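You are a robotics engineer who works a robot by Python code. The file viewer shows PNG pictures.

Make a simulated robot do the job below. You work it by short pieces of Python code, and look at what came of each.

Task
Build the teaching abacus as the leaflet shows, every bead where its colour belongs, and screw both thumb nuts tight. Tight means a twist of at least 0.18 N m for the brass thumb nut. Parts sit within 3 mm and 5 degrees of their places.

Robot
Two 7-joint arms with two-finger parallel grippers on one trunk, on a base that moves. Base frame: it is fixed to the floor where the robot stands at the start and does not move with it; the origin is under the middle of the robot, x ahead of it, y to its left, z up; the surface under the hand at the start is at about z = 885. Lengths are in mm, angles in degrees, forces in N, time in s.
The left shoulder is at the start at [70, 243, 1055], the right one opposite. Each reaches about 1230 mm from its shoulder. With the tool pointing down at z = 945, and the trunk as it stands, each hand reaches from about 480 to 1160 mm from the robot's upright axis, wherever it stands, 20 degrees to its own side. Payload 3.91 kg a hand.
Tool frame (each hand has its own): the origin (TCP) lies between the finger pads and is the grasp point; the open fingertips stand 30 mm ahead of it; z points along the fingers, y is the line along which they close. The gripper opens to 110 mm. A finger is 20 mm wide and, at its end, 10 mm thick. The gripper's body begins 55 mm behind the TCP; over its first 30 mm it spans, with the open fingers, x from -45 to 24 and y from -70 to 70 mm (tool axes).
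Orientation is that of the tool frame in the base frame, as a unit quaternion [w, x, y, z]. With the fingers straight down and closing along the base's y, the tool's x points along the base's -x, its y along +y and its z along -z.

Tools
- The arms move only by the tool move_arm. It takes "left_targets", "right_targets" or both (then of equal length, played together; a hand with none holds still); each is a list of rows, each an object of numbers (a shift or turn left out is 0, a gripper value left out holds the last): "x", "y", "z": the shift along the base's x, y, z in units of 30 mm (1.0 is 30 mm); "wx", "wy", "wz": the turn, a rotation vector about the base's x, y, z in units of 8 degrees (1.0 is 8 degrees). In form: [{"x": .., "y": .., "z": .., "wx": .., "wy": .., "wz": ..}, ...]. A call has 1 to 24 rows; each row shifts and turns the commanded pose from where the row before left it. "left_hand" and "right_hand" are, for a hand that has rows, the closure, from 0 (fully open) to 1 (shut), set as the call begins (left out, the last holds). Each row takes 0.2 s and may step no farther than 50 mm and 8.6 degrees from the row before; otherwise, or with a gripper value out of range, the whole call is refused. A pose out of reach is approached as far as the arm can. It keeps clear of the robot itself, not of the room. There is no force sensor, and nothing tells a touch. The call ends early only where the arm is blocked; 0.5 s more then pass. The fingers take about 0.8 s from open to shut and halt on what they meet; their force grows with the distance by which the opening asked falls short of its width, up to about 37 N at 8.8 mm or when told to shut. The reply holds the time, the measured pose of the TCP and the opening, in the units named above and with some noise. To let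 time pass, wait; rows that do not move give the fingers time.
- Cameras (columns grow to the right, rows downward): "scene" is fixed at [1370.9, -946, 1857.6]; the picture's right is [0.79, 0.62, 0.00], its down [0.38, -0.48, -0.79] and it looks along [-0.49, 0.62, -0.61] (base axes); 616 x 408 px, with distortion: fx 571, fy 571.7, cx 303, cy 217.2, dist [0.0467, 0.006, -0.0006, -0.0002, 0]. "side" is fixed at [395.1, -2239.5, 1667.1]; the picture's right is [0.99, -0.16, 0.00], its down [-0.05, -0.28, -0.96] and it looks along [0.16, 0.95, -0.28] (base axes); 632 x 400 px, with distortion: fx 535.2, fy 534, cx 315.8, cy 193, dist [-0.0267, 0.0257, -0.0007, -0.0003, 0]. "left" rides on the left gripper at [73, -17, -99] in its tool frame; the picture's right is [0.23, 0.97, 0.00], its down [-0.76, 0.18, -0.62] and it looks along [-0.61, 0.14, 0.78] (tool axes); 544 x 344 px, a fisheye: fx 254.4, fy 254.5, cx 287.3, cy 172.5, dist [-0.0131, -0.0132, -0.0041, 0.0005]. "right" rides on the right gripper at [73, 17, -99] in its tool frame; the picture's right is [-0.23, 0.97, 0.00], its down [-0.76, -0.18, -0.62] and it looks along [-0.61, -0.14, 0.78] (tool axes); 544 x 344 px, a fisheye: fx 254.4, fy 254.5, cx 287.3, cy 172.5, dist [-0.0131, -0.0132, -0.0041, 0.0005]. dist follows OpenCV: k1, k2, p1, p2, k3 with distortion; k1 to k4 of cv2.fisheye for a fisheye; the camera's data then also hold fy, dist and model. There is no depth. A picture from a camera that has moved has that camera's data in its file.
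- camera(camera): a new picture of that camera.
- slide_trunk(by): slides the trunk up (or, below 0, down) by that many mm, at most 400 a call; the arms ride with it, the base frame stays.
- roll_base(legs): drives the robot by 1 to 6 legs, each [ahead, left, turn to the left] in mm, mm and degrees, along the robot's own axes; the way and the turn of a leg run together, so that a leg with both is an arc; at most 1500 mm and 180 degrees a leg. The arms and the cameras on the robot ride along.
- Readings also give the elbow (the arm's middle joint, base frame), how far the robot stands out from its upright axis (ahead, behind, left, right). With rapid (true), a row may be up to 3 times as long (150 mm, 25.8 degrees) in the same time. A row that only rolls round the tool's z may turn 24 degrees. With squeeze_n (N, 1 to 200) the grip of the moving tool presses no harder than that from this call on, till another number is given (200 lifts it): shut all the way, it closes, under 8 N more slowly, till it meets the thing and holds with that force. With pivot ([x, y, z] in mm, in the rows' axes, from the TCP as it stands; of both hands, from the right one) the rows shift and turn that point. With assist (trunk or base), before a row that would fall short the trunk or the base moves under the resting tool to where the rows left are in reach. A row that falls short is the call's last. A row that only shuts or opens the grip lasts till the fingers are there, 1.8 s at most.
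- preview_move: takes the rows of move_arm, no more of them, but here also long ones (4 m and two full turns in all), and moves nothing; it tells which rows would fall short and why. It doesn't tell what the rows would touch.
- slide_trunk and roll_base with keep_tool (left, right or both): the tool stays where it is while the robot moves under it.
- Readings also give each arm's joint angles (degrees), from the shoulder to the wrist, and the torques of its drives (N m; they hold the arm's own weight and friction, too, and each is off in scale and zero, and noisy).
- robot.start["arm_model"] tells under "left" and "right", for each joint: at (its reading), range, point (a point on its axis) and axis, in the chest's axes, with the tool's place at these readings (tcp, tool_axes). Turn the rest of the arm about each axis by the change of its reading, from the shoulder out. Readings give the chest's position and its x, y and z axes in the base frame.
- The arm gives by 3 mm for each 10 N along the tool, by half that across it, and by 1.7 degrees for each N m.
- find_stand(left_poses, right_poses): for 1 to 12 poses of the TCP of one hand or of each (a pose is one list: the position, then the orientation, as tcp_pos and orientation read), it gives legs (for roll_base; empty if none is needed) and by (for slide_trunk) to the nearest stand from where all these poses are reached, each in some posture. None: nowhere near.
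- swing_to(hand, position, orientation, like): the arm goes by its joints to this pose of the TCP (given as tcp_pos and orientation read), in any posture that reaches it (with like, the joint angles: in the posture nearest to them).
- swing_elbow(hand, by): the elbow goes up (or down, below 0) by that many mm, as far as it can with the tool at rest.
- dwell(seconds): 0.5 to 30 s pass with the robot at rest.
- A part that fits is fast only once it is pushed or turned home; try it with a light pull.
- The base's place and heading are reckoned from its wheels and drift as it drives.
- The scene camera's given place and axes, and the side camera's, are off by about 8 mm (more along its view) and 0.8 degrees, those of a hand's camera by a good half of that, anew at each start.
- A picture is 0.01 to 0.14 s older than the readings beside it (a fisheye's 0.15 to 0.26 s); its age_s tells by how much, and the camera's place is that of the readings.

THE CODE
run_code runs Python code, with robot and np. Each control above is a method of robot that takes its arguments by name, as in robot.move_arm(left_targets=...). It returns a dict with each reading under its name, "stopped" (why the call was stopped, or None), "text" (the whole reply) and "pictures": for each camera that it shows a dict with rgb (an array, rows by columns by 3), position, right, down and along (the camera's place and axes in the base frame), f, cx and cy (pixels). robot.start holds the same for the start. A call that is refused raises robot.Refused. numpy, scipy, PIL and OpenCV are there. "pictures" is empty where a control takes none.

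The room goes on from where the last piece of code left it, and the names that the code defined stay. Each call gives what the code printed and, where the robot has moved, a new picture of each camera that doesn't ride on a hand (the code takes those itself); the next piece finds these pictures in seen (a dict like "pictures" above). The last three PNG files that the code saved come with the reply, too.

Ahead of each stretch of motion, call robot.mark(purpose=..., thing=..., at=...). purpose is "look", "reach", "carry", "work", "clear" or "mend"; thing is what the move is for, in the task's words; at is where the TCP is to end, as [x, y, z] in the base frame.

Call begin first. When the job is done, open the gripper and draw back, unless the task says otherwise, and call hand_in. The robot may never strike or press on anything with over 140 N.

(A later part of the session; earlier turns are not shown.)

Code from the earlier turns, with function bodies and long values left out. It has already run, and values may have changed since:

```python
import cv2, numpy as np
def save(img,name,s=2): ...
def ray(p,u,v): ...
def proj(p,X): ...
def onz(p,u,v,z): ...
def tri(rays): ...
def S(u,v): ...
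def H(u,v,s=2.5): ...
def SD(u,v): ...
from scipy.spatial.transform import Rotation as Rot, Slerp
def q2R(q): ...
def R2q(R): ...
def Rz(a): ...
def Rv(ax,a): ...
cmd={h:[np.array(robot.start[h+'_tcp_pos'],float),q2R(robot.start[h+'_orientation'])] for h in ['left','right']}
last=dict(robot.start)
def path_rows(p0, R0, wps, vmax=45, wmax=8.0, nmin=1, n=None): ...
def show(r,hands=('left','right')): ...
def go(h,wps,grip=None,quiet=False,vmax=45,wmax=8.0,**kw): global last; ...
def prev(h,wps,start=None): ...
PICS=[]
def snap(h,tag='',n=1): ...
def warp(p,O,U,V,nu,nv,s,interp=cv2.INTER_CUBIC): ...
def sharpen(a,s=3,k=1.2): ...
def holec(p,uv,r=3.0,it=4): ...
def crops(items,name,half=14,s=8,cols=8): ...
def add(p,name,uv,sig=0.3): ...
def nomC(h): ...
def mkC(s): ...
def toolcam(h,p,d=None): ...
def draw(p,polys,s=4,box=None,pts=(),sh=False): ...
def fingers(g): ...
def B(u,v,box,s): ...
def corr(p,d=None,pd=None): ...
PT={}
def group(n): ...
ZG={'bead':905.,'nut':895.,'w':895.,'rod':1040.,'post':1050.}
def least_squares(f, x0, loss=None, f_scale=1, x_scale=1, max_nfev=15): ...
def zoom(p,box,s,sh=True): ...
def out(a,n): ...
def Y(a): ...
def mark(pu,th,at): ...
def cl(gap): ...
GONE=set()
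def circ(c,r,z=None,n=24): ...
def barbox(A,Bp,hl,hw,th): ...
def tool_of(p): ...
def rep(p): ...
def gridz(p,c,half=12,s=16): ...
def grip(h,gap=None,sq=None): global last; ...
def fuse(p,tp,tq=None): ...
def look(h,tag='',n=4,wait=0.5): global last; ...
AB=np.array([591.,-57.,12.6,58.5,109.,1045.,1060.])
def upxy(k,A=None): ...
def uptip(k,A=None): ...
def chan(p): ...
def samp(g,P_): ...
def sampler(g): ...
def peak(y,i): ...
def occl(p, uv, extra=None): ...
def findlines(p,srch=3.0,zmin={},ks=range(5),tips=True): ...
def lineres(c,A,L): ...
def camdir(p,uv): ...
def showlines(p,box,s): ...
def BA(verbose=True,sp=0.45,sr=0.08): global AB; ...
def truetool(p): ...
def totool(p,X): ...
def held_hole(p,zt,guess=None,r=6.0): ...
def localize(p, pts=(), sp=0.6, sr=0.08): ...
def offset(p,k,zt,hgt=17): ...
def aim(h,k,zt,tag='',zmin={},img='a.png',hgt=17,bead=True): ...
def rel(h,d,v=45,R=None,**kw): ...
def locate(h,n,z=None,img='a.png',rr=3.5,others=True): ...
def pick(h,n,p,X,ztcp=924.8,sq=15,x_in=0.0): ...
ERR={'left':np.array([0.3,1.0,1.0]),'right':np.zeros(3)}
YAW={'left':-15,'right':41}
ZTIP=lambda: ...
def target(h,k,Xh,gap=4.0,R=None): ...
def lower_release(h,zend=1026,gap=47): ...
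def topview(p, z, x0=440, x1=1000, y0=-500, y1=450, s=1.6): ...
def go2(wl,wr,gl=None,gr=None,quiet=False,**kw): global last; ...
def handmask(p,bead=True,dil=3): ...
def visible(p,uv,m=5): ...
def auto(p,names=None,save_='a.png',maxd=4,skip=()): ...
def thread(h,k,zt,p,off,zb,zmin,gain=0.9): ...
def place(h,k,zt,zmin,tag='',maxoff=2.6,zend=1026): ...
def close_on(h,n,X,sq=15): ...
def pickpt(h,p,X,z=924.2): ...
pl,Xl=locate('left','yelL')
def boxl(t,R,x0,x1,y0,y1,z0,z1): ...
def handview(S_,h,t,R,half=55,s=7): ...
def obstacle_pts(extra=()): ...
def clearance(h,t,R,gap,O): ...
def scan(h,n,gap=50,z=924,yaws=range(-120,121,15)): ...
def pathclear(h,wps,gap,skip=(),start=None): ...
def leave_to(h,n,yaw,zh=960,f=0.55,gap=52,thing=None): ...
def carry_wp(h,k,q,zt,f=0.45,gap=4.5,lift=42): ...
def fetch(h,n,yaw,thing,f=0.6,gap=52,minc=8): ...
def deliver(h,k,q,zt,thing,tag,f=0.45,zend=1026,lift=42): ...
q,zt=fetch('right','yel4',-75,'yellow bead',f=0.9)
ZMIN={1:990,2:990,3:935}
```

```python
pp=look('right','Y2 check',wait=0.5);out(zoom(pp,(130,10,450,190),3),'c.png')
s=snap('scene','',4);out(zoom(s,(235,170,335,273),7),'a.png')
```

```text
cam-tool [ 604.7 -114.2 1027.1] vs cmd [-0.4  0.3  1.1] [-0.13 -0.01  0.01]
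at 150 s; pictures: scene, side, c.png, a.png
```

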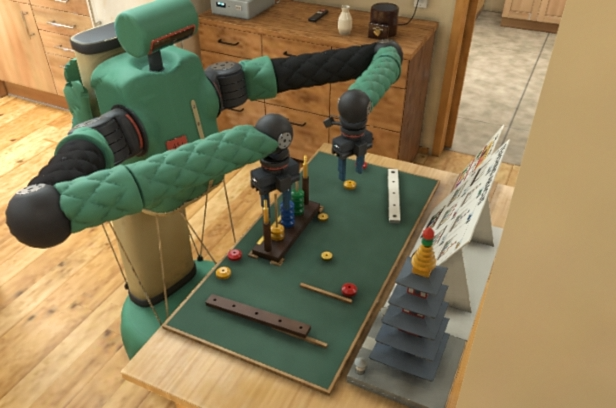

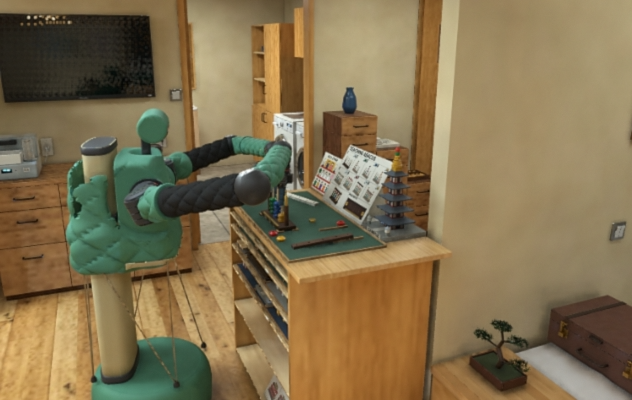

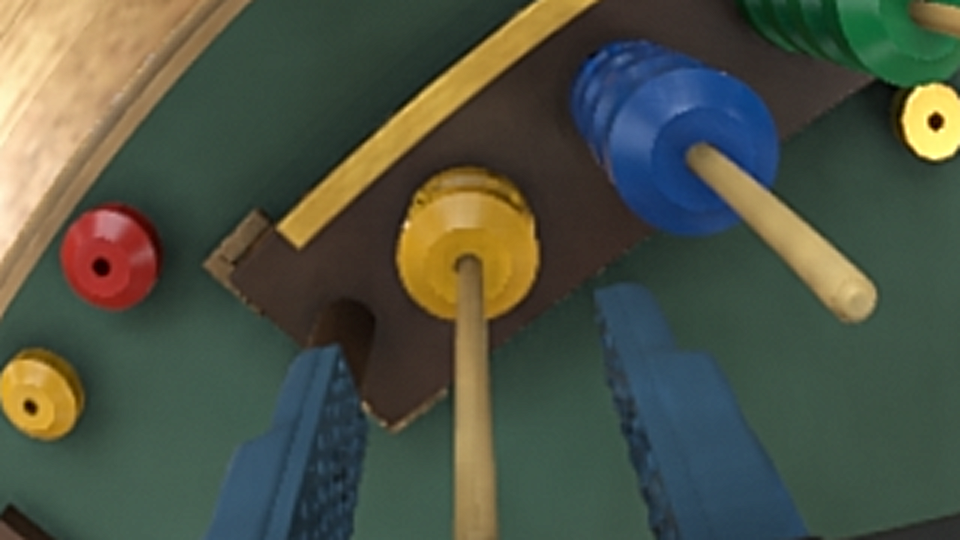

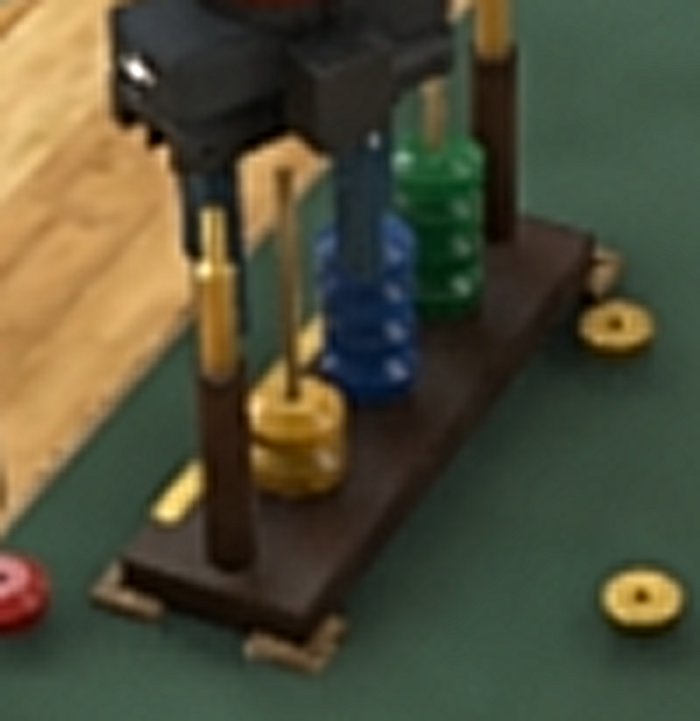

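```python
def place(h,k,zt,zmin,tag='',maxoff=2.6,zend=1026):
    p,off,zb=aim(h,k,zt,tag+' low',zmin)
    if np.linalg.norm(off)>maxoff: print('offset too large');return False,p,off,zb
    ok,q,off=thread(h,k,zt,p,off,zb,zmin)
    if ok:
        lower_release(h,zend);pp=look(h,tag+' rel',wait=0.5);out(zoom(pp,(130,10,450,190),3),'c.png')
    return ok,q,off,zb
q,zt=fetch('right','yel3',-25,'yellow bead',f=0.85)
ZMIN={1:990,2:990,3:953};res=deliver('right',3,q,zt,'yellow bead','Y3',f=0.25,lift=90)
```

```text
clear (14.9, 'fing', array([ 594., -197., 1109.]))
right tcp [ 579.3 -285.8  961.8] err [-2.  -0.6  1.8] rot err [-0.11  0.02  0.29] gap 52.7 q [109.4  65.  -99.1 129.5 -78.8  91.3 -91.2]
t 153.7 stopped None
cam-tool [ 579.4 -285.1  961.9] vs cmd [-2.   0.1  1.9] [-0.09  0.01  0.24]
miss nut2
yel3 model [ 581.3 -285.2  909.4] seen [ 580.6 -286.1  909.4] in tool [-1.5 -0.3 52.6]
right tcp [ 581.2 -283.8  924.4] err [-1.7  1.7  0.2] rot err [0.02 0.11 0.18] gap 32.4 q [ 107.8   65.1 -101.7  129.9  -81.7   88.6  -91.2]
t 156.5 stopped None
cam-tool [ 581.  -284.8  924.6] vs cmd [-1.9  0.7  0.4] [0.05 0.08 0.14]
loc [ 0.68 -0.05  0.18 -0.   -0.04 -0.01] sd [0.23 0.22 0.48] n 0 0 1 rms 0.27
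bead top in tool z 15.44 (array([-0.05450474, -0.70010709, 15.44174996]), array([287.98423344, 143.63643723]))
clear (20.9, 'fing', array([ 596., -188., 1115.]))
right tcp [ 603.2 -114.1 1087.6] err [-2.3  0.2  1. ] rot err [-0.13 -0.1   0.07] gap 32.4 q [116.5  43.9 -93.3 120.3 -66.6  93.2 -88.6]
t 159.6 stopped None
cam-tool [ 603.9 -114.7 1087.9] vs cmd [-1.5 -0.4  1.3] [-0.1  -0.17  0.11]
loc [ 0.29  0.44 -0.78  0.04 -0.02  0.04] sd [0.24 0.24 0.39] n 13 2 0 rms 0.45
loc [ 0.29  0.44 -0.76  0.04 -0.02  0.04] sd [0.24 0.24 0.39] n 13 2 0 rms 0.45
hole in tool [ 0.11 -0.76 15.44] need shift [ 0.78 -0.01] bead bottom z 1054.7 true-cmd [-1.2   0.15  0.56]
cam-tool [ 605.2 -113.9 1075.3] vs cmd [-1.   0.4  2.3] [-0.08 -0.15  0.09]
loc [-0.09 -0.18 -1.07 -0.01  0.01 -0.02] sd [0.25 0.23 0.39] n 11 2 0 rms 0.42
loc [-0.07 -0.17 -1.07 -0.01  0.01 -0.03] sd [0.24 0.23 0.39] n 11 2 0 rms 0.39
hole in tool [ 0.03 -0.75 15.44] need shift [-0.06  0.03] bead bottom z 1041.8 true-cmd [-1.11  0.15  1.21]
lag 0.65 moved in fingers 0.08 OK
right tcp [ 605.1 -113.  1026.5] err [-1.1  1.3  0.5] rot err [-0.21  0.14  0.07] gap 47.0 q [112.7  44.3 -95.7 122.6 -71.3  90.  -87.6]
t 164.6 stopped None
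cam-tool [ 605.1 -113.5 1026.8] vs cmd [-1.1  0.8  0.8] [-0.17  0.11  0.07]
at 165 s; pictures: scene, side, a.png, b.png, c.png
```

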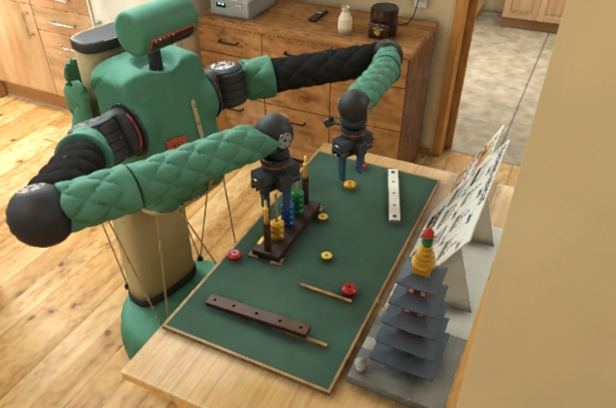

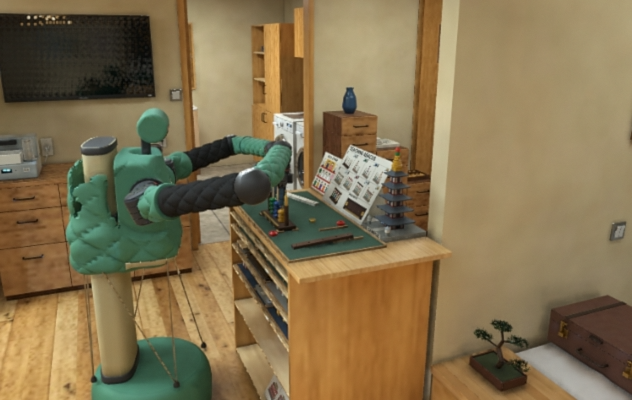

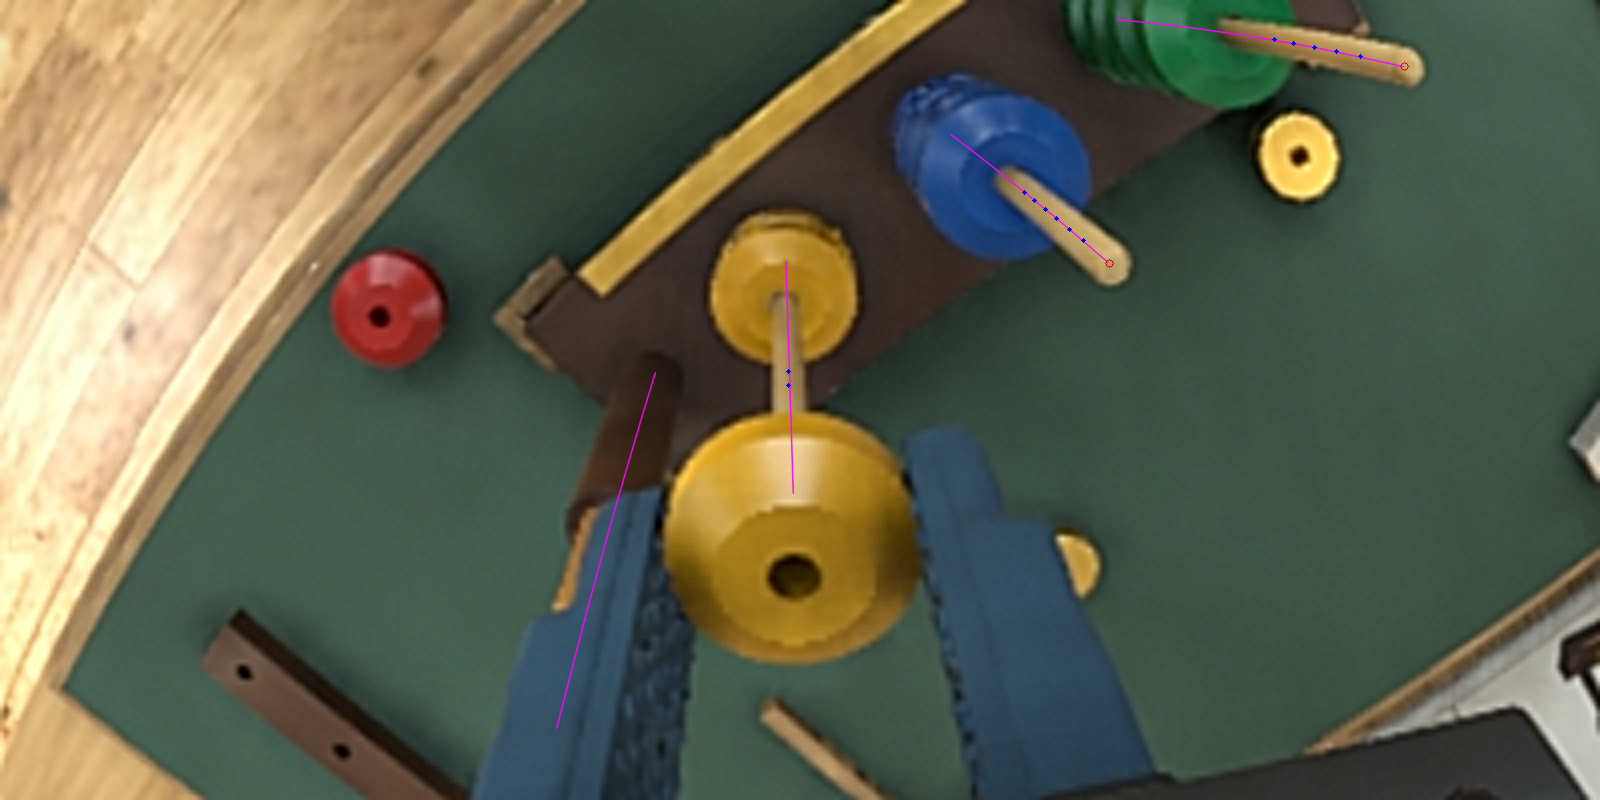

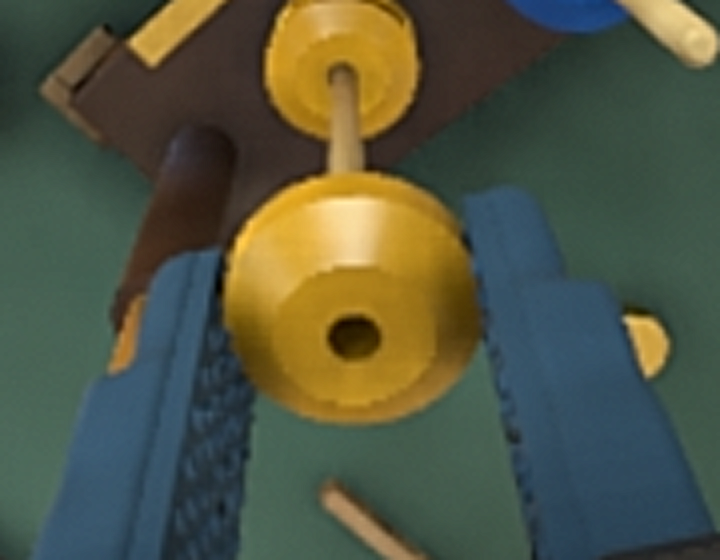

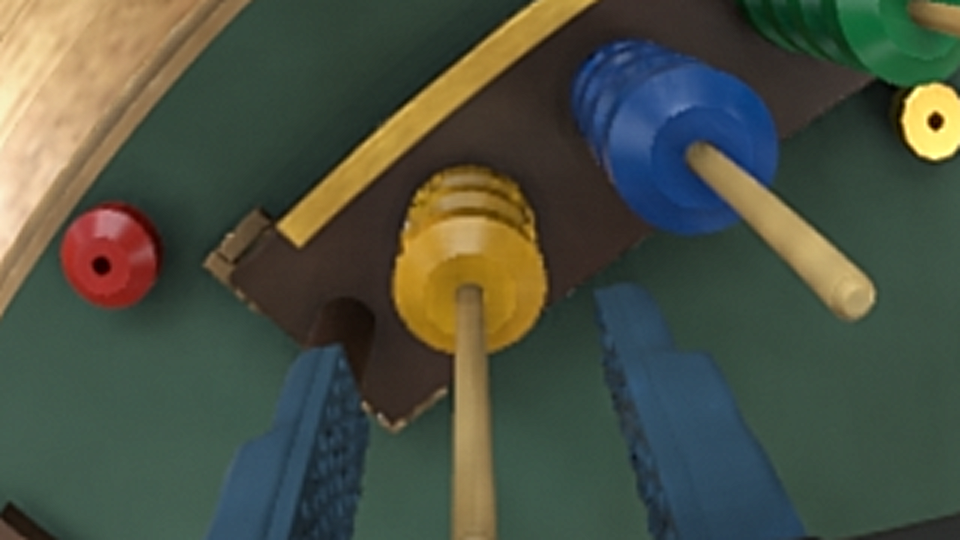

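```python
c=pickpt('left',pl,Xl);wr=leave_to('right','red2',-77,zh=962,f=0.55)
print(pathclear('right',wr[1:],50,('red2',),(wr[0][0],cmd['right'][1])));prev('right',wr+[([*PT['red2'][:2],924],None)])
mark('reach','yellow bead',c)
go2([(c+[0,0,8],None,12),(c,None,5)],wr,gr=cl(48))
q,zt=close_on('left','yelL',Xl);out(zoom(q,(190,90,390,200),4),'b.png')
pr,Xr=locate('right','red2')
```

```text
(18.2, 'fing', array([ 616., -115., 1110.]))
every row is in reach
left tcp [603.2 209.6 926.5] err [-0.9  2.3  2.3] rot err [-0.14 -0.21 -0.06] gap 52.4 q [  93.6   56.   -85.8  127.6  -84.7   94.1 -123.1]
right tcp [ 848.8 -141.6  964.2] err [-0.8  1.5  2.2] rot err [-0.04  0.32  0.07] gap 48.2 q [ 108.8   34.8 -105.9   91.2  -74.9   84.8  -49.5]
t 168.2 stopped None
left tcp [603.  209.4 926.8] err [-1.1  2.1  2.6] rot err [-0.01 -0.11 -0.06] gap 34.2 q [  93.6   55.9  -85.8  127.6  -84.6   94.3 -123. ]
t 170.1 stopped None
cam-tool [603.  208.5 926.5] vs cmd [-1.1  1.2  2.3] [-0.02 -0.13  0.01]
loc [-0.33 -0.4  -0.21  0.01  0.04 -0.09] sd [0.21 0.31 0.22] n 0 0 3 rms 0.67
bead top in tool z 16.82 (array([-0.25725709,  0.60023361, 16.81893265]), array([289.07901708, 148.99223194]))
cam-tool [ 848.5 -141.4  964.1] vs cmd [-1.2  1.7  2.1] [-0.    0.28  0.08]
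red2 model [ 849.6 -143.1  909.4] seen [ 847.8 -144.4  909.4] in tool [-2.8 -1.1 54.7]
at 171 s; pictures: scene, side, b.png, a.png
```

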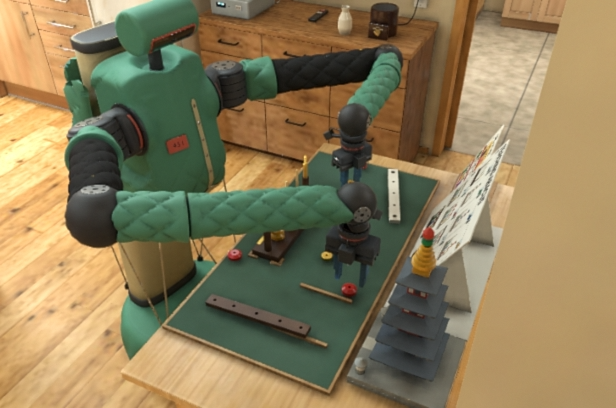

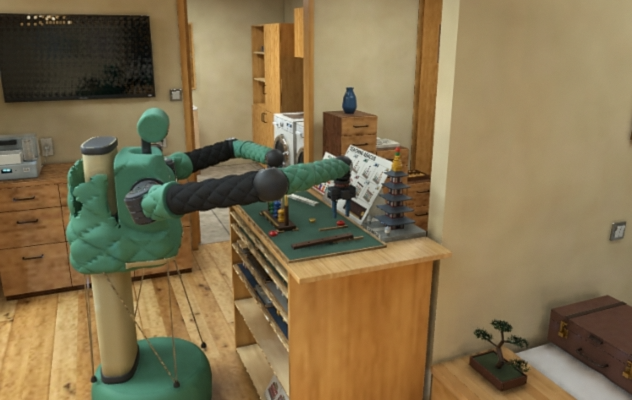

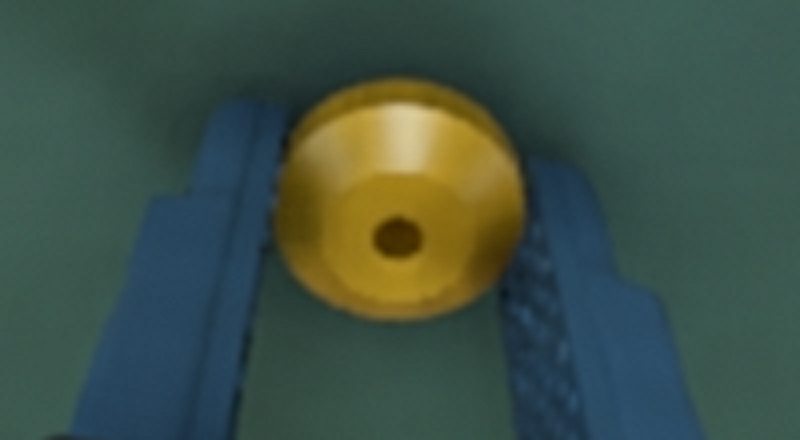

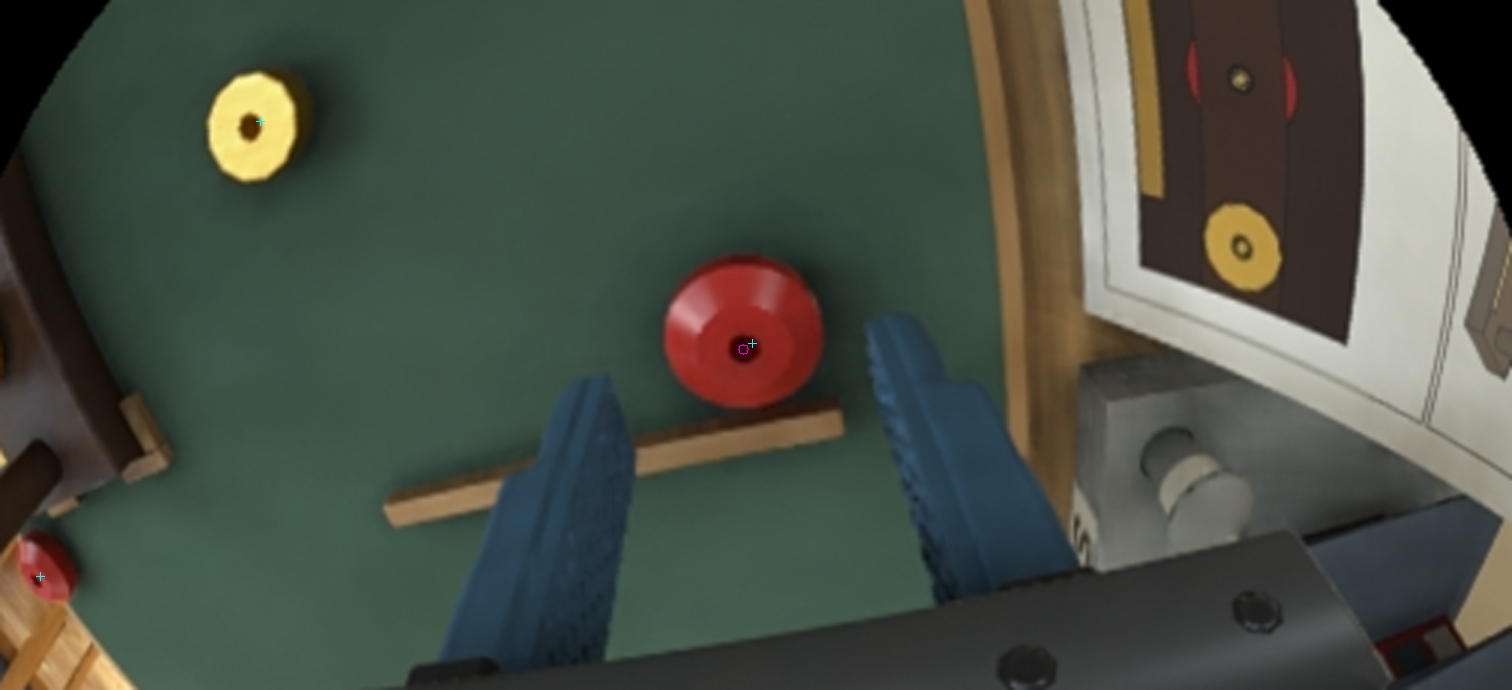

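```python
ZMIN={1:990,2:990,3:972};res=deliver('left',3,q,zt,'yellow bead','Y4',f=0.2,lift=70)
```

```text
clear (27.2, 'fing', array([ 605., -117., 1116.]))
left tcp [ 605.3 -116.9 1089.1] err [-0.1 -0.   1.8] rot err [ 0.1  -0.13 -0.06] gap 34.2 q [ 106.8   18.7  -82.3  108.1  -71.3   97.2 -103.4]
t 174.7 stopped None
cam-tool [ 603.8 -116.3 1088.8] vs cmd [-1.6  0.6  1.5] [ 0.07 -0.1  -0.05]
loc [ 0.43  0.67 -0.31  0.02 -0.05  0.01] sd [0.23 0.25 0.31] n 22 3 0 rms 0.37
loc [ 0.43  0.65 -0.28  0.01 -0.05  0.01] sd [0.23 0.24 0.31] n 24 3 0 rms 0.42
hole in tool [-0.24  0.61 16.82] need shift [0.04 0.18] bead bottom z 1054.8 true-cmd [-1.1   1.26  1.3 ]
cam-tool [ 604.7 -115.9 1074.8] vs cmd [-0.8  0.8  1.1] [ 0.12 -0.09 -0.02]
loc [ 0.16  0.04 -0.28 -0.01 -0.04 -0.02] sd [0.23 0.24 0.3 ] n 20 3 0 rms 0.46
loc [ 0.16  0.04 -0.28 -0.01 -0.04 -0.02] sd [0.23 0.24 0.3 ] n 20 3 0 rms 0.46
hole in tool [-0.16  0.68 16.82] need shift [-0.49  0.36] bead bottom z 1040.7 true-cmd [-0.54  0.82  0.89]
lag -0.41 moved in fingers 0.11 OK
left tcp [ 605.  -116.2 1028. ] err [-0.5  0.5  2. ] rot err [ 0.23 -0.03 -0.06] gap 47.0 q [ 103.3   19.1  -85.3  110.6  -75.6   94.1 -102.5]
t 179.2 stopped None
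cam-tool [ 604.4 -116.4 1026.6] vs cmd [-1.   0.3  0.6] [ 0.23 -0.04 -0.1 ]
at 180 s; pictures: scene, side, a.png, b.png, c.png
```

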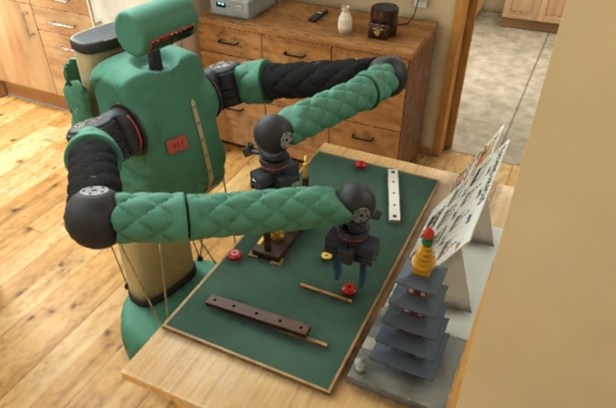

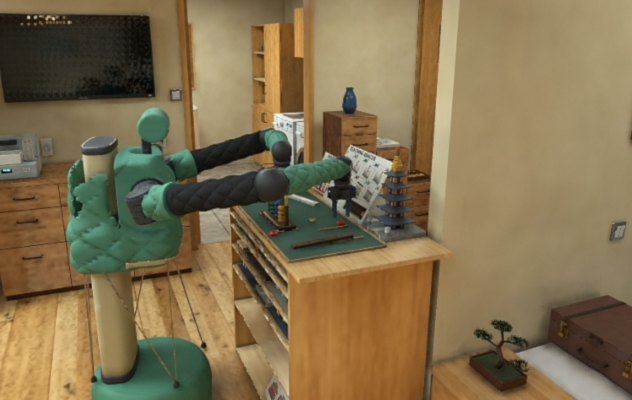

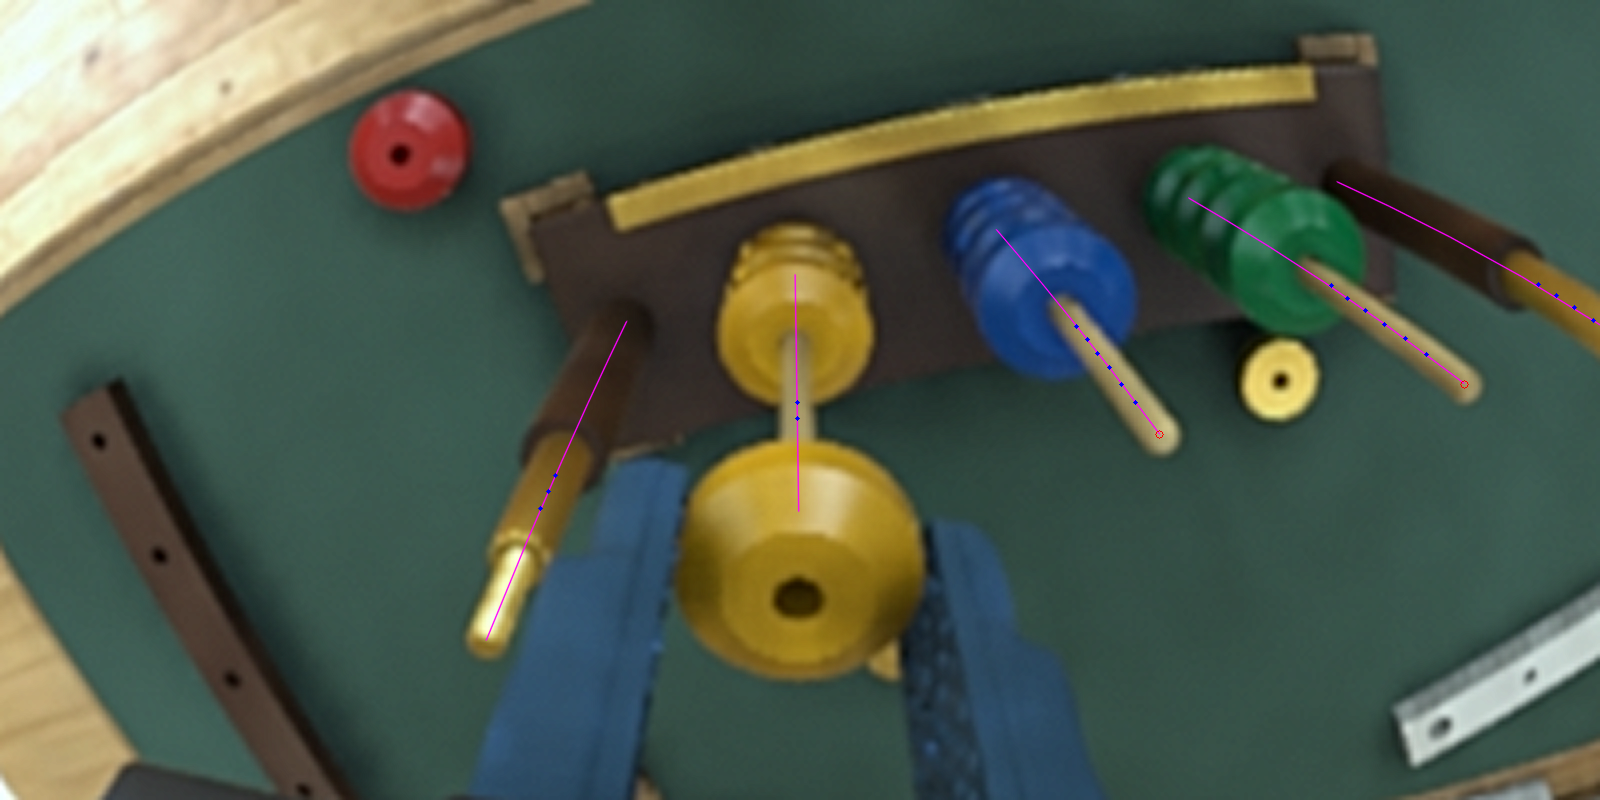

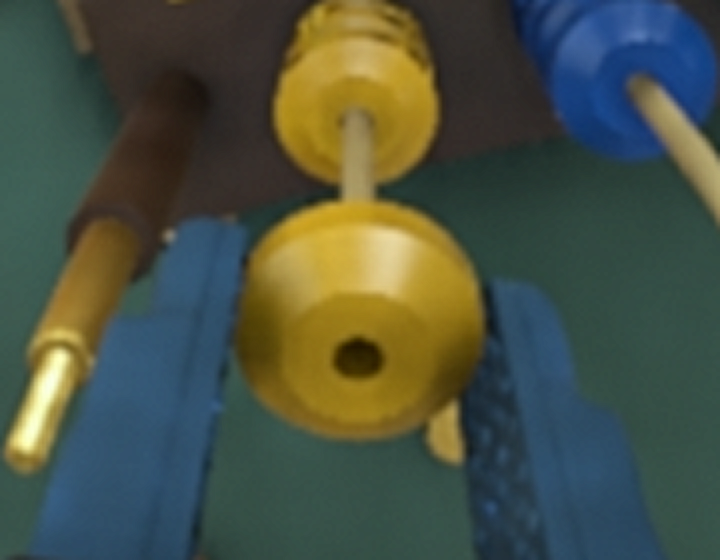

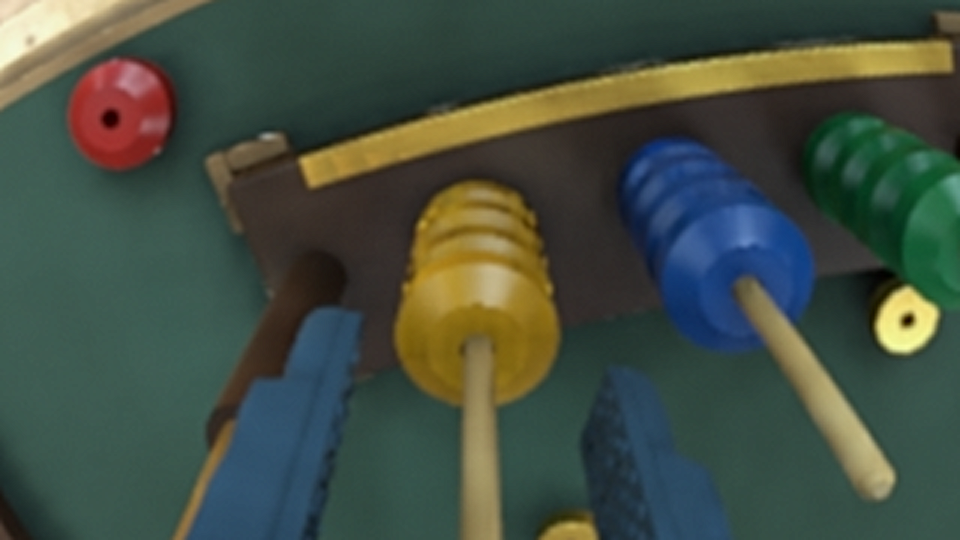

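```python
pR=[p for p in PICS if p['tag']=='B3 low'][0];pL=[p for p in PICS if p['tag']=='B1 low'][0]
def postmodel(k,zs=1001,zc=1040,zt_=1064): 
    c=[*upxy(k),0];return [circ(c,9,zs),circ(c,6,zs),circ(c,6,zc),circ(c,3,zc),circ(c,3,zt_),circ(c,9,906)]
a=draw(corr(pR),postmodel(0),12,(350,0,460,40),sh=True);b=draw(corr(pR),[],12,(350,0,460,40),sh=True)
out(np.vstack([a,b]),'a.png')
a=draw(corr(pL),postmodel(4),8,(130,85,215,195),sh=True);b=draw(corr(pL),[],8,(130,85,215,195),sh=True)
out(np.hstack([a,b]),'b.png')
a=draw(corr(pL),postmodel(0),8,(370,40,470,125),sh=True);b=draw(corr(pL),[],8,(370,40,470,125),sh=True)
out(np.hstack([a,b]),'c.png')
```

```text
at 180 s; pictures: a.png, b.png, c.png
```

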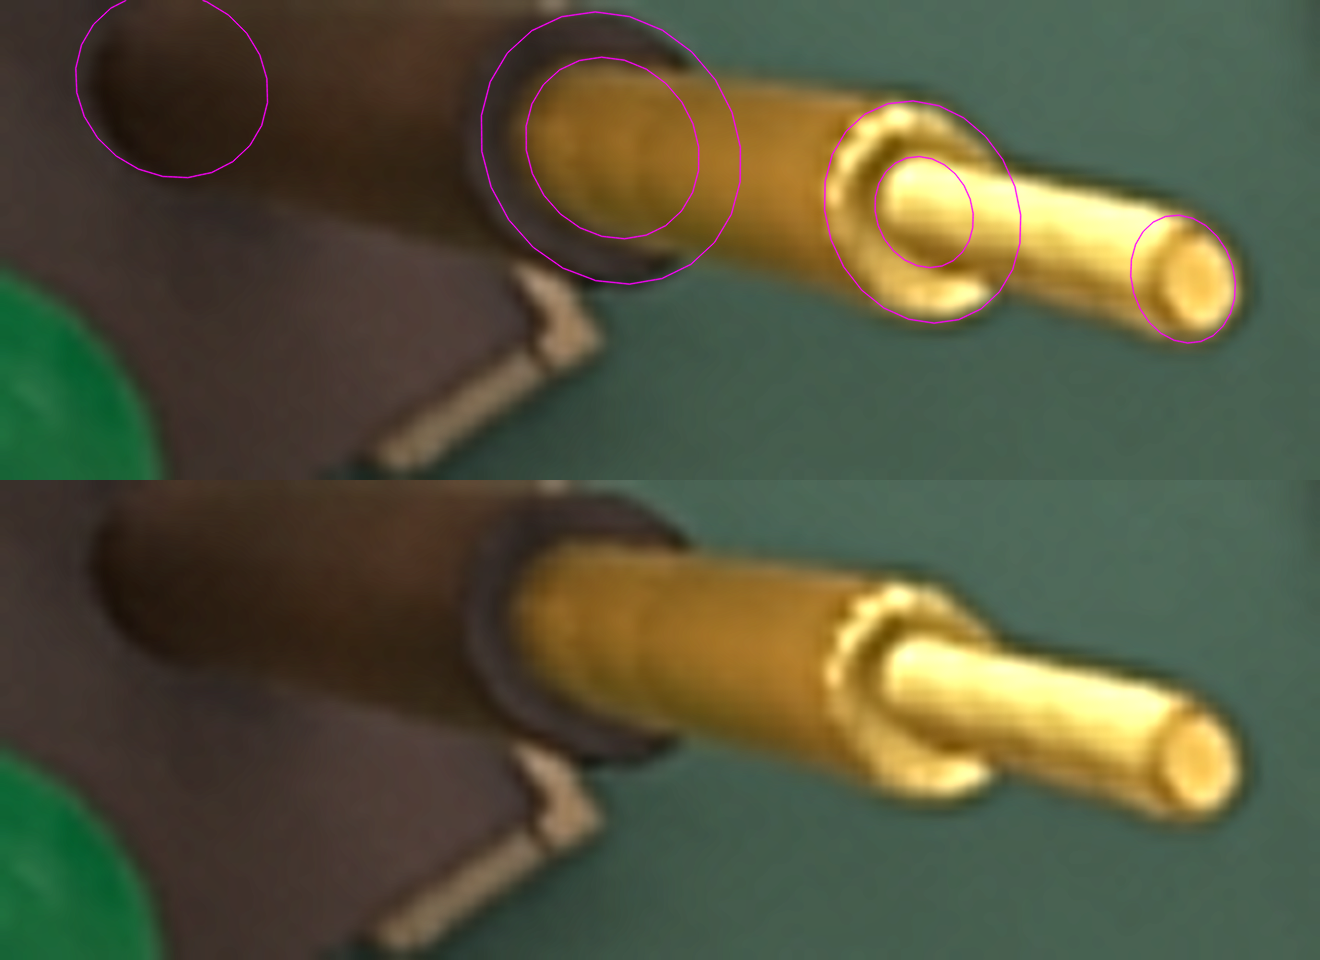

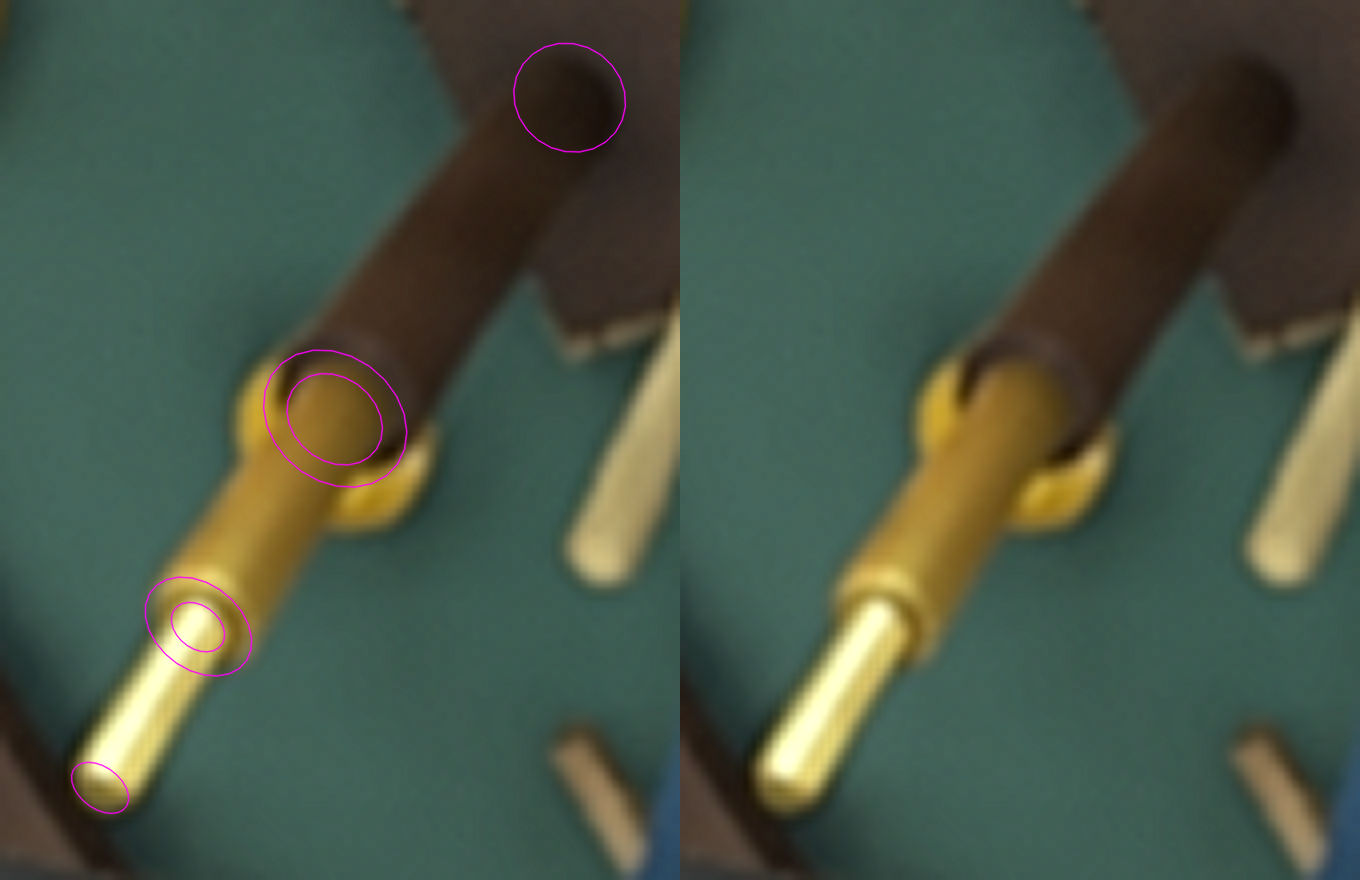

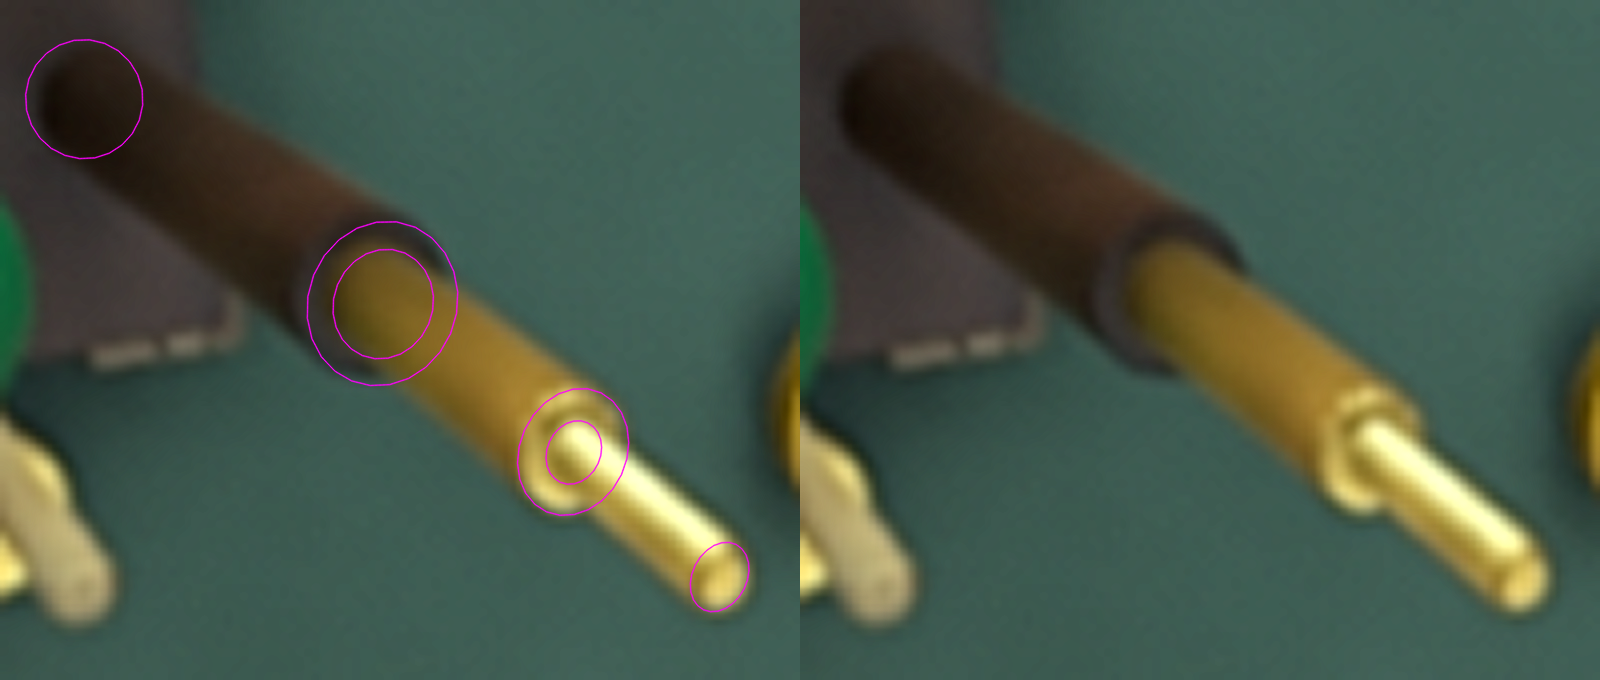

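```python
BA(1)
w=PT['w2'];dv=PT['w0']-PT['w4'];yb=np.degrees(np.arctan2(dv[1],dv[0]));print(w,yb)
c0=cmd['left'][0].copy()
wp=[(np.array([c0[0],c0[1],1110]),None,43),(np.array([660,60,1105]),Y(35)),(np.array([w[0],w[1],1010]),Y(yb-14)),(np.array([w[0],w[1],968]),Y(yb),22)]
print(pathclear('left',wp[1:],48,(),(wp[0][0],cmd['left'][1])))
r=prev('left',wp+[([w[0],w[1],923],None),([w[0],w[1],1000],None),([650,60,1110],Y(110)),([592,-58,1110],Y(103.2)),([592,-58,1028],None)])
if 'every row' in r['text']:
    mark('reach','white beam',[w[0],w[1],923]);go('left',wp,grip=cl(48))
    p,X=locate('left','w2')
```

```text
left [ 0.18 -0.26 -0.6   0.06 -0.16  0.09] sd [0.19 0.21 0.35 0.04 0.04 0.04]
right [-2.64  2.88  4.82  0.26  0.76  0.28] sd [0.17 0.2  0.33 0.04 0.04 0.03]
{'bead': (910.5, 0.4), 'nut': (904.3, 0.4), 'w': (904.4, 0.5)} AB [ 590.81  -58.21   13.11   57.98  107.97 1048.3  1063.58] [0.2  0.15 0.04 0.1  0.18 0.41 0.41]
72 yelL closed {'pt': 0.07} [-0.28 -0.37 -0.24 -0.01  0.03 -0.07]
73 red2 hover {'pt': 0.1} [ 0.35  0.31 -0.42  0.03 -0.06 -0.04]
74 Y4 low {'ln': 0.16, 'tip': 0.11} [ 0.27  0.56 -0.23  0.02 -0.05  0.02]
75 in {'ln': 0.18, 'tip': 0.09} [ 0.04  0.02 -0.22 -0.02 -0.03 -0.01]
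[725.19107727 250.66583536 904.42072363] 123.08976222776252
(19.6, 'fing', array([ 605., -117., 1110.]))
every row is in reach
left tcp [724.3 251.  969.2] err [-0.9  0.3  1.2] rot err [-0.05  0.16  0.09] gap 47.0 q [ 107.7   52.6 -100.1  110.7  -79.    89.8    0.3]
t 185.1 stopped None
cam-tool [724.8 250.9 968.8] vs cmd [-0.4  0.2  0.8] [-0.03  0.13  0.08]
w2 model [725.2 250.7 904.4] seen [723.3 249.9 904.4] in tool [ 0.   1.7 64.4]
at 186 s; pictures: scene, side, a.png
```

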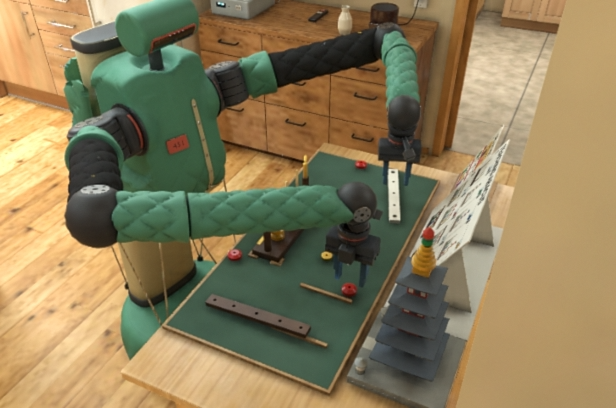

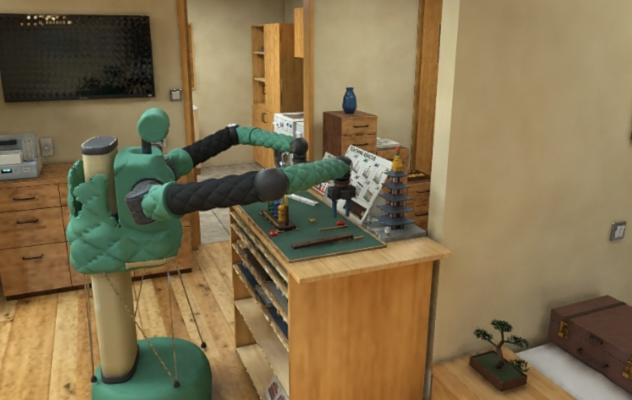

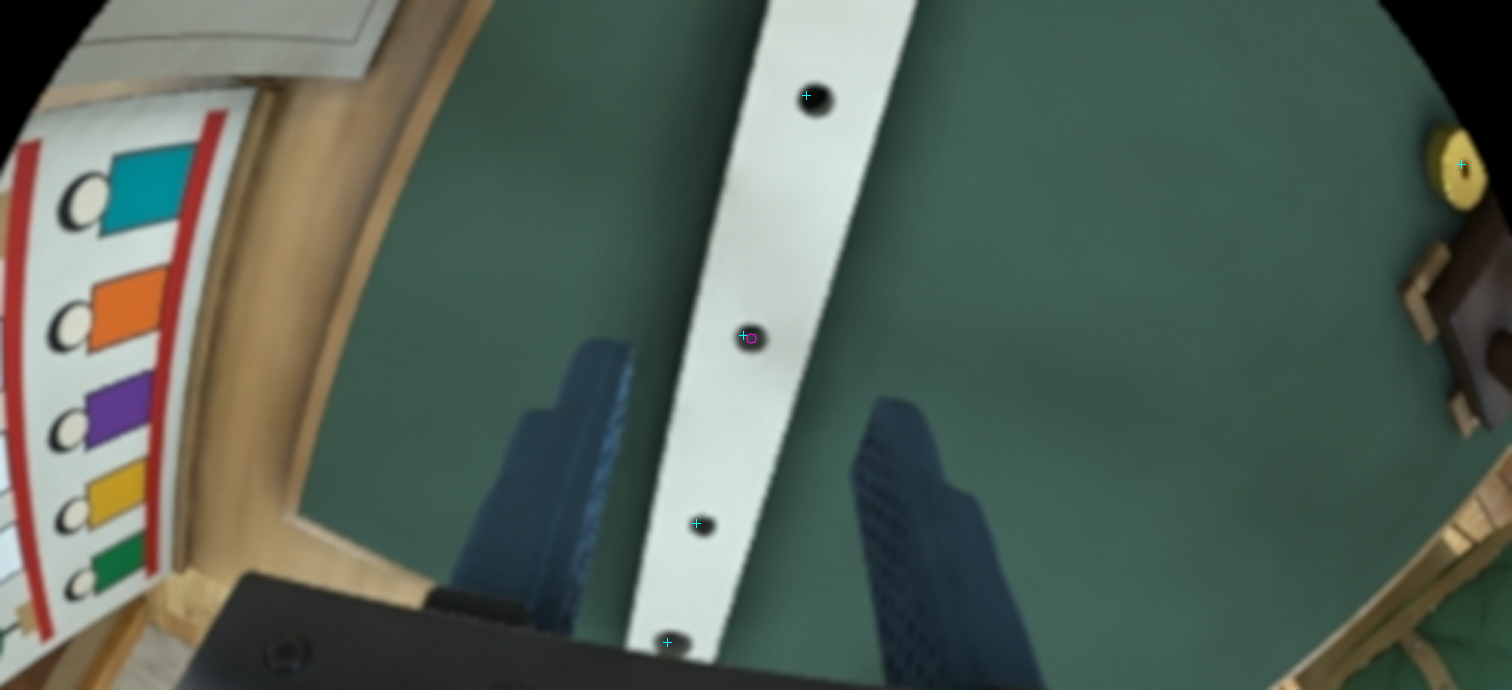

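```python
for n,uv in(('w3',(815,100)),('w1',(702,525))): add(p,n,holec(p,B(*uv,(40,0),3),5.5 if n=='w3' else 4),0.3)
BA(2)
for n in('w1','w2','w3'): print(n,PT[n].round(2),totool(p,PT[n]).round(2))
for q_,n in((PICS[7],'grn2'),): print(totool(q_,PT[n]))
pk=[x for x in PICS if x['tag'].endswith('closed')]
for x in pk: 
    z_=truetool(x)[0][2]-ZG['bead'];print(x['cam'],x['tag'],round(z_,1),held_hole(x,z_)[0].round(2))
```

```text
left [ 0.01 -0.3  -0.77  0.07 -0.15  0.07] sd [0.18 0.21 0.32 0.04 0.04 0.03]
right [-2.76  2.91  4.67  0.26  0.78  0.26] sd [0.17 0.2  0.31 0.04 0.04 0.03]
{'bead': (910.7, 0.3), 'nut': (904.4, 0.4), 'w': (904.9, 0.4)} AB [ 590.66  -58.3    13.13   57.95  107.91 1048.48 1063.77] [0.18 0.14 0.04 0.1  0.18 0.4  0.39]
75 in {'ln': 0.18, 'tip': 0.09} [ 0.08  0.08 -0.21 -0.01 -0.03 -0.01]
77 w2 hover {'pt': 0.06} [ 0.68  0.29 -0.04  0.03 -0.06 -0.03]
w1 [692.87 298.76 904.88] [-57.64   1.4   63.88]
w2 [724.57 250.21 904.9 ] [ 0.34  1.4  63.82]
w3 [756.29 201.72 904.9 ] [58.29  1.34 63.78]
[ 0.3021862  -0.28996866 14.25341752]
left g2 closed 14.5 [ 0.26  0.62 14.54]
left grn1 closed 14.5 [ 2.13  0.25 14.54]
right grn3 closed 14.1 [ 0.45 -0.2  14.11]
right grn4 closed 14.0 [ 0.42 -0.17 14.03]
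left blueL closed 13.9 [-0.03  0.49 13.86]
right blue4 closed 13.8 [ 2.29 -0.37 13.84]
right blue2 closed 14.6 [ 1.8  -0.38 14.56]
right blue3 closed 14.2 [ 0.63 -0.28 14.22]
right yel2 closed 14.4 [ 0.43 -0.37 14.45]
right yel4 closed 14.7 [ 0.58 -0.19 14.72]
right yel3 closed 13.9 [ 1.15 -0.31 13.91]
left yelL closed 15.5 [ 0.73  0.47 15.53]
at 186 s; pictures: none, as the robot has not moved
```

```python
YC={'left':0.5,'right':-0.3}
X=PT['w2'];c=pickpt('left',p,X,923.8)
go('left',[(c+[0,0,8],None,20),(c,None,8)],quiet=True);grip('left',None,15)
q=look('left','beam closed',wait=0.5);qb=q
def barholes(p,zt,xs=(58,0,-58),r=3.6,y0=0.5,x0=0.0,img='a.png'):
    tc=toolcam(p['cam'],p);o=[];it=[]
    for x in xs:
        X=np.array([x+x0,y0,zt]);uv=proj(tc,X)[0];D=np.linalg.norm(X-tc['position']);rr=r/D*254
        u=holec(p,uv,rr*1.2,2);u=holec(p,u,rr,4);o.append(u);it.append((p,u,str(x)))
    if img: crops(it,img,14,8)
    return o
uv=barholes(q,19.5);t,R=truetool(q);print(t[2]-ZG['w']);tc=toolcam('left',q)
for zt in(19,20): print([onz(tc,*u,zt).round(2) for u in uv])
out(zoom(q,(40,0,544,230),3),'b.png')
```

```text
left tcp [723.3 251.3 925.2] err [-1.3  1.4  1.4] rot err [-0.15  0.21  0.04] gap 27.7 q [ 105.7   52.9 -102.   111.6  -81.3   86.8    0.6]
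t 188.4 stopped None
cam-tool [722.9 250.4 924.8] vs cmd [-1.7  0.5  1. ] [-0.2   0.19  0.08]
19.908933989730485
[array([58.63,  0.13, 19.  ]), array([ 1.28,  0.52, 19.  ]), array([-64.68,   4.5 ,  19.  ])]
[array([58.51,  0.28, 20.  ]), array([ 0.67,  0.67, 20.  ]), array([-65.84,   4.68,  20.  ])]
at 189 s; pictures: scene, side, a.png, b.png
```

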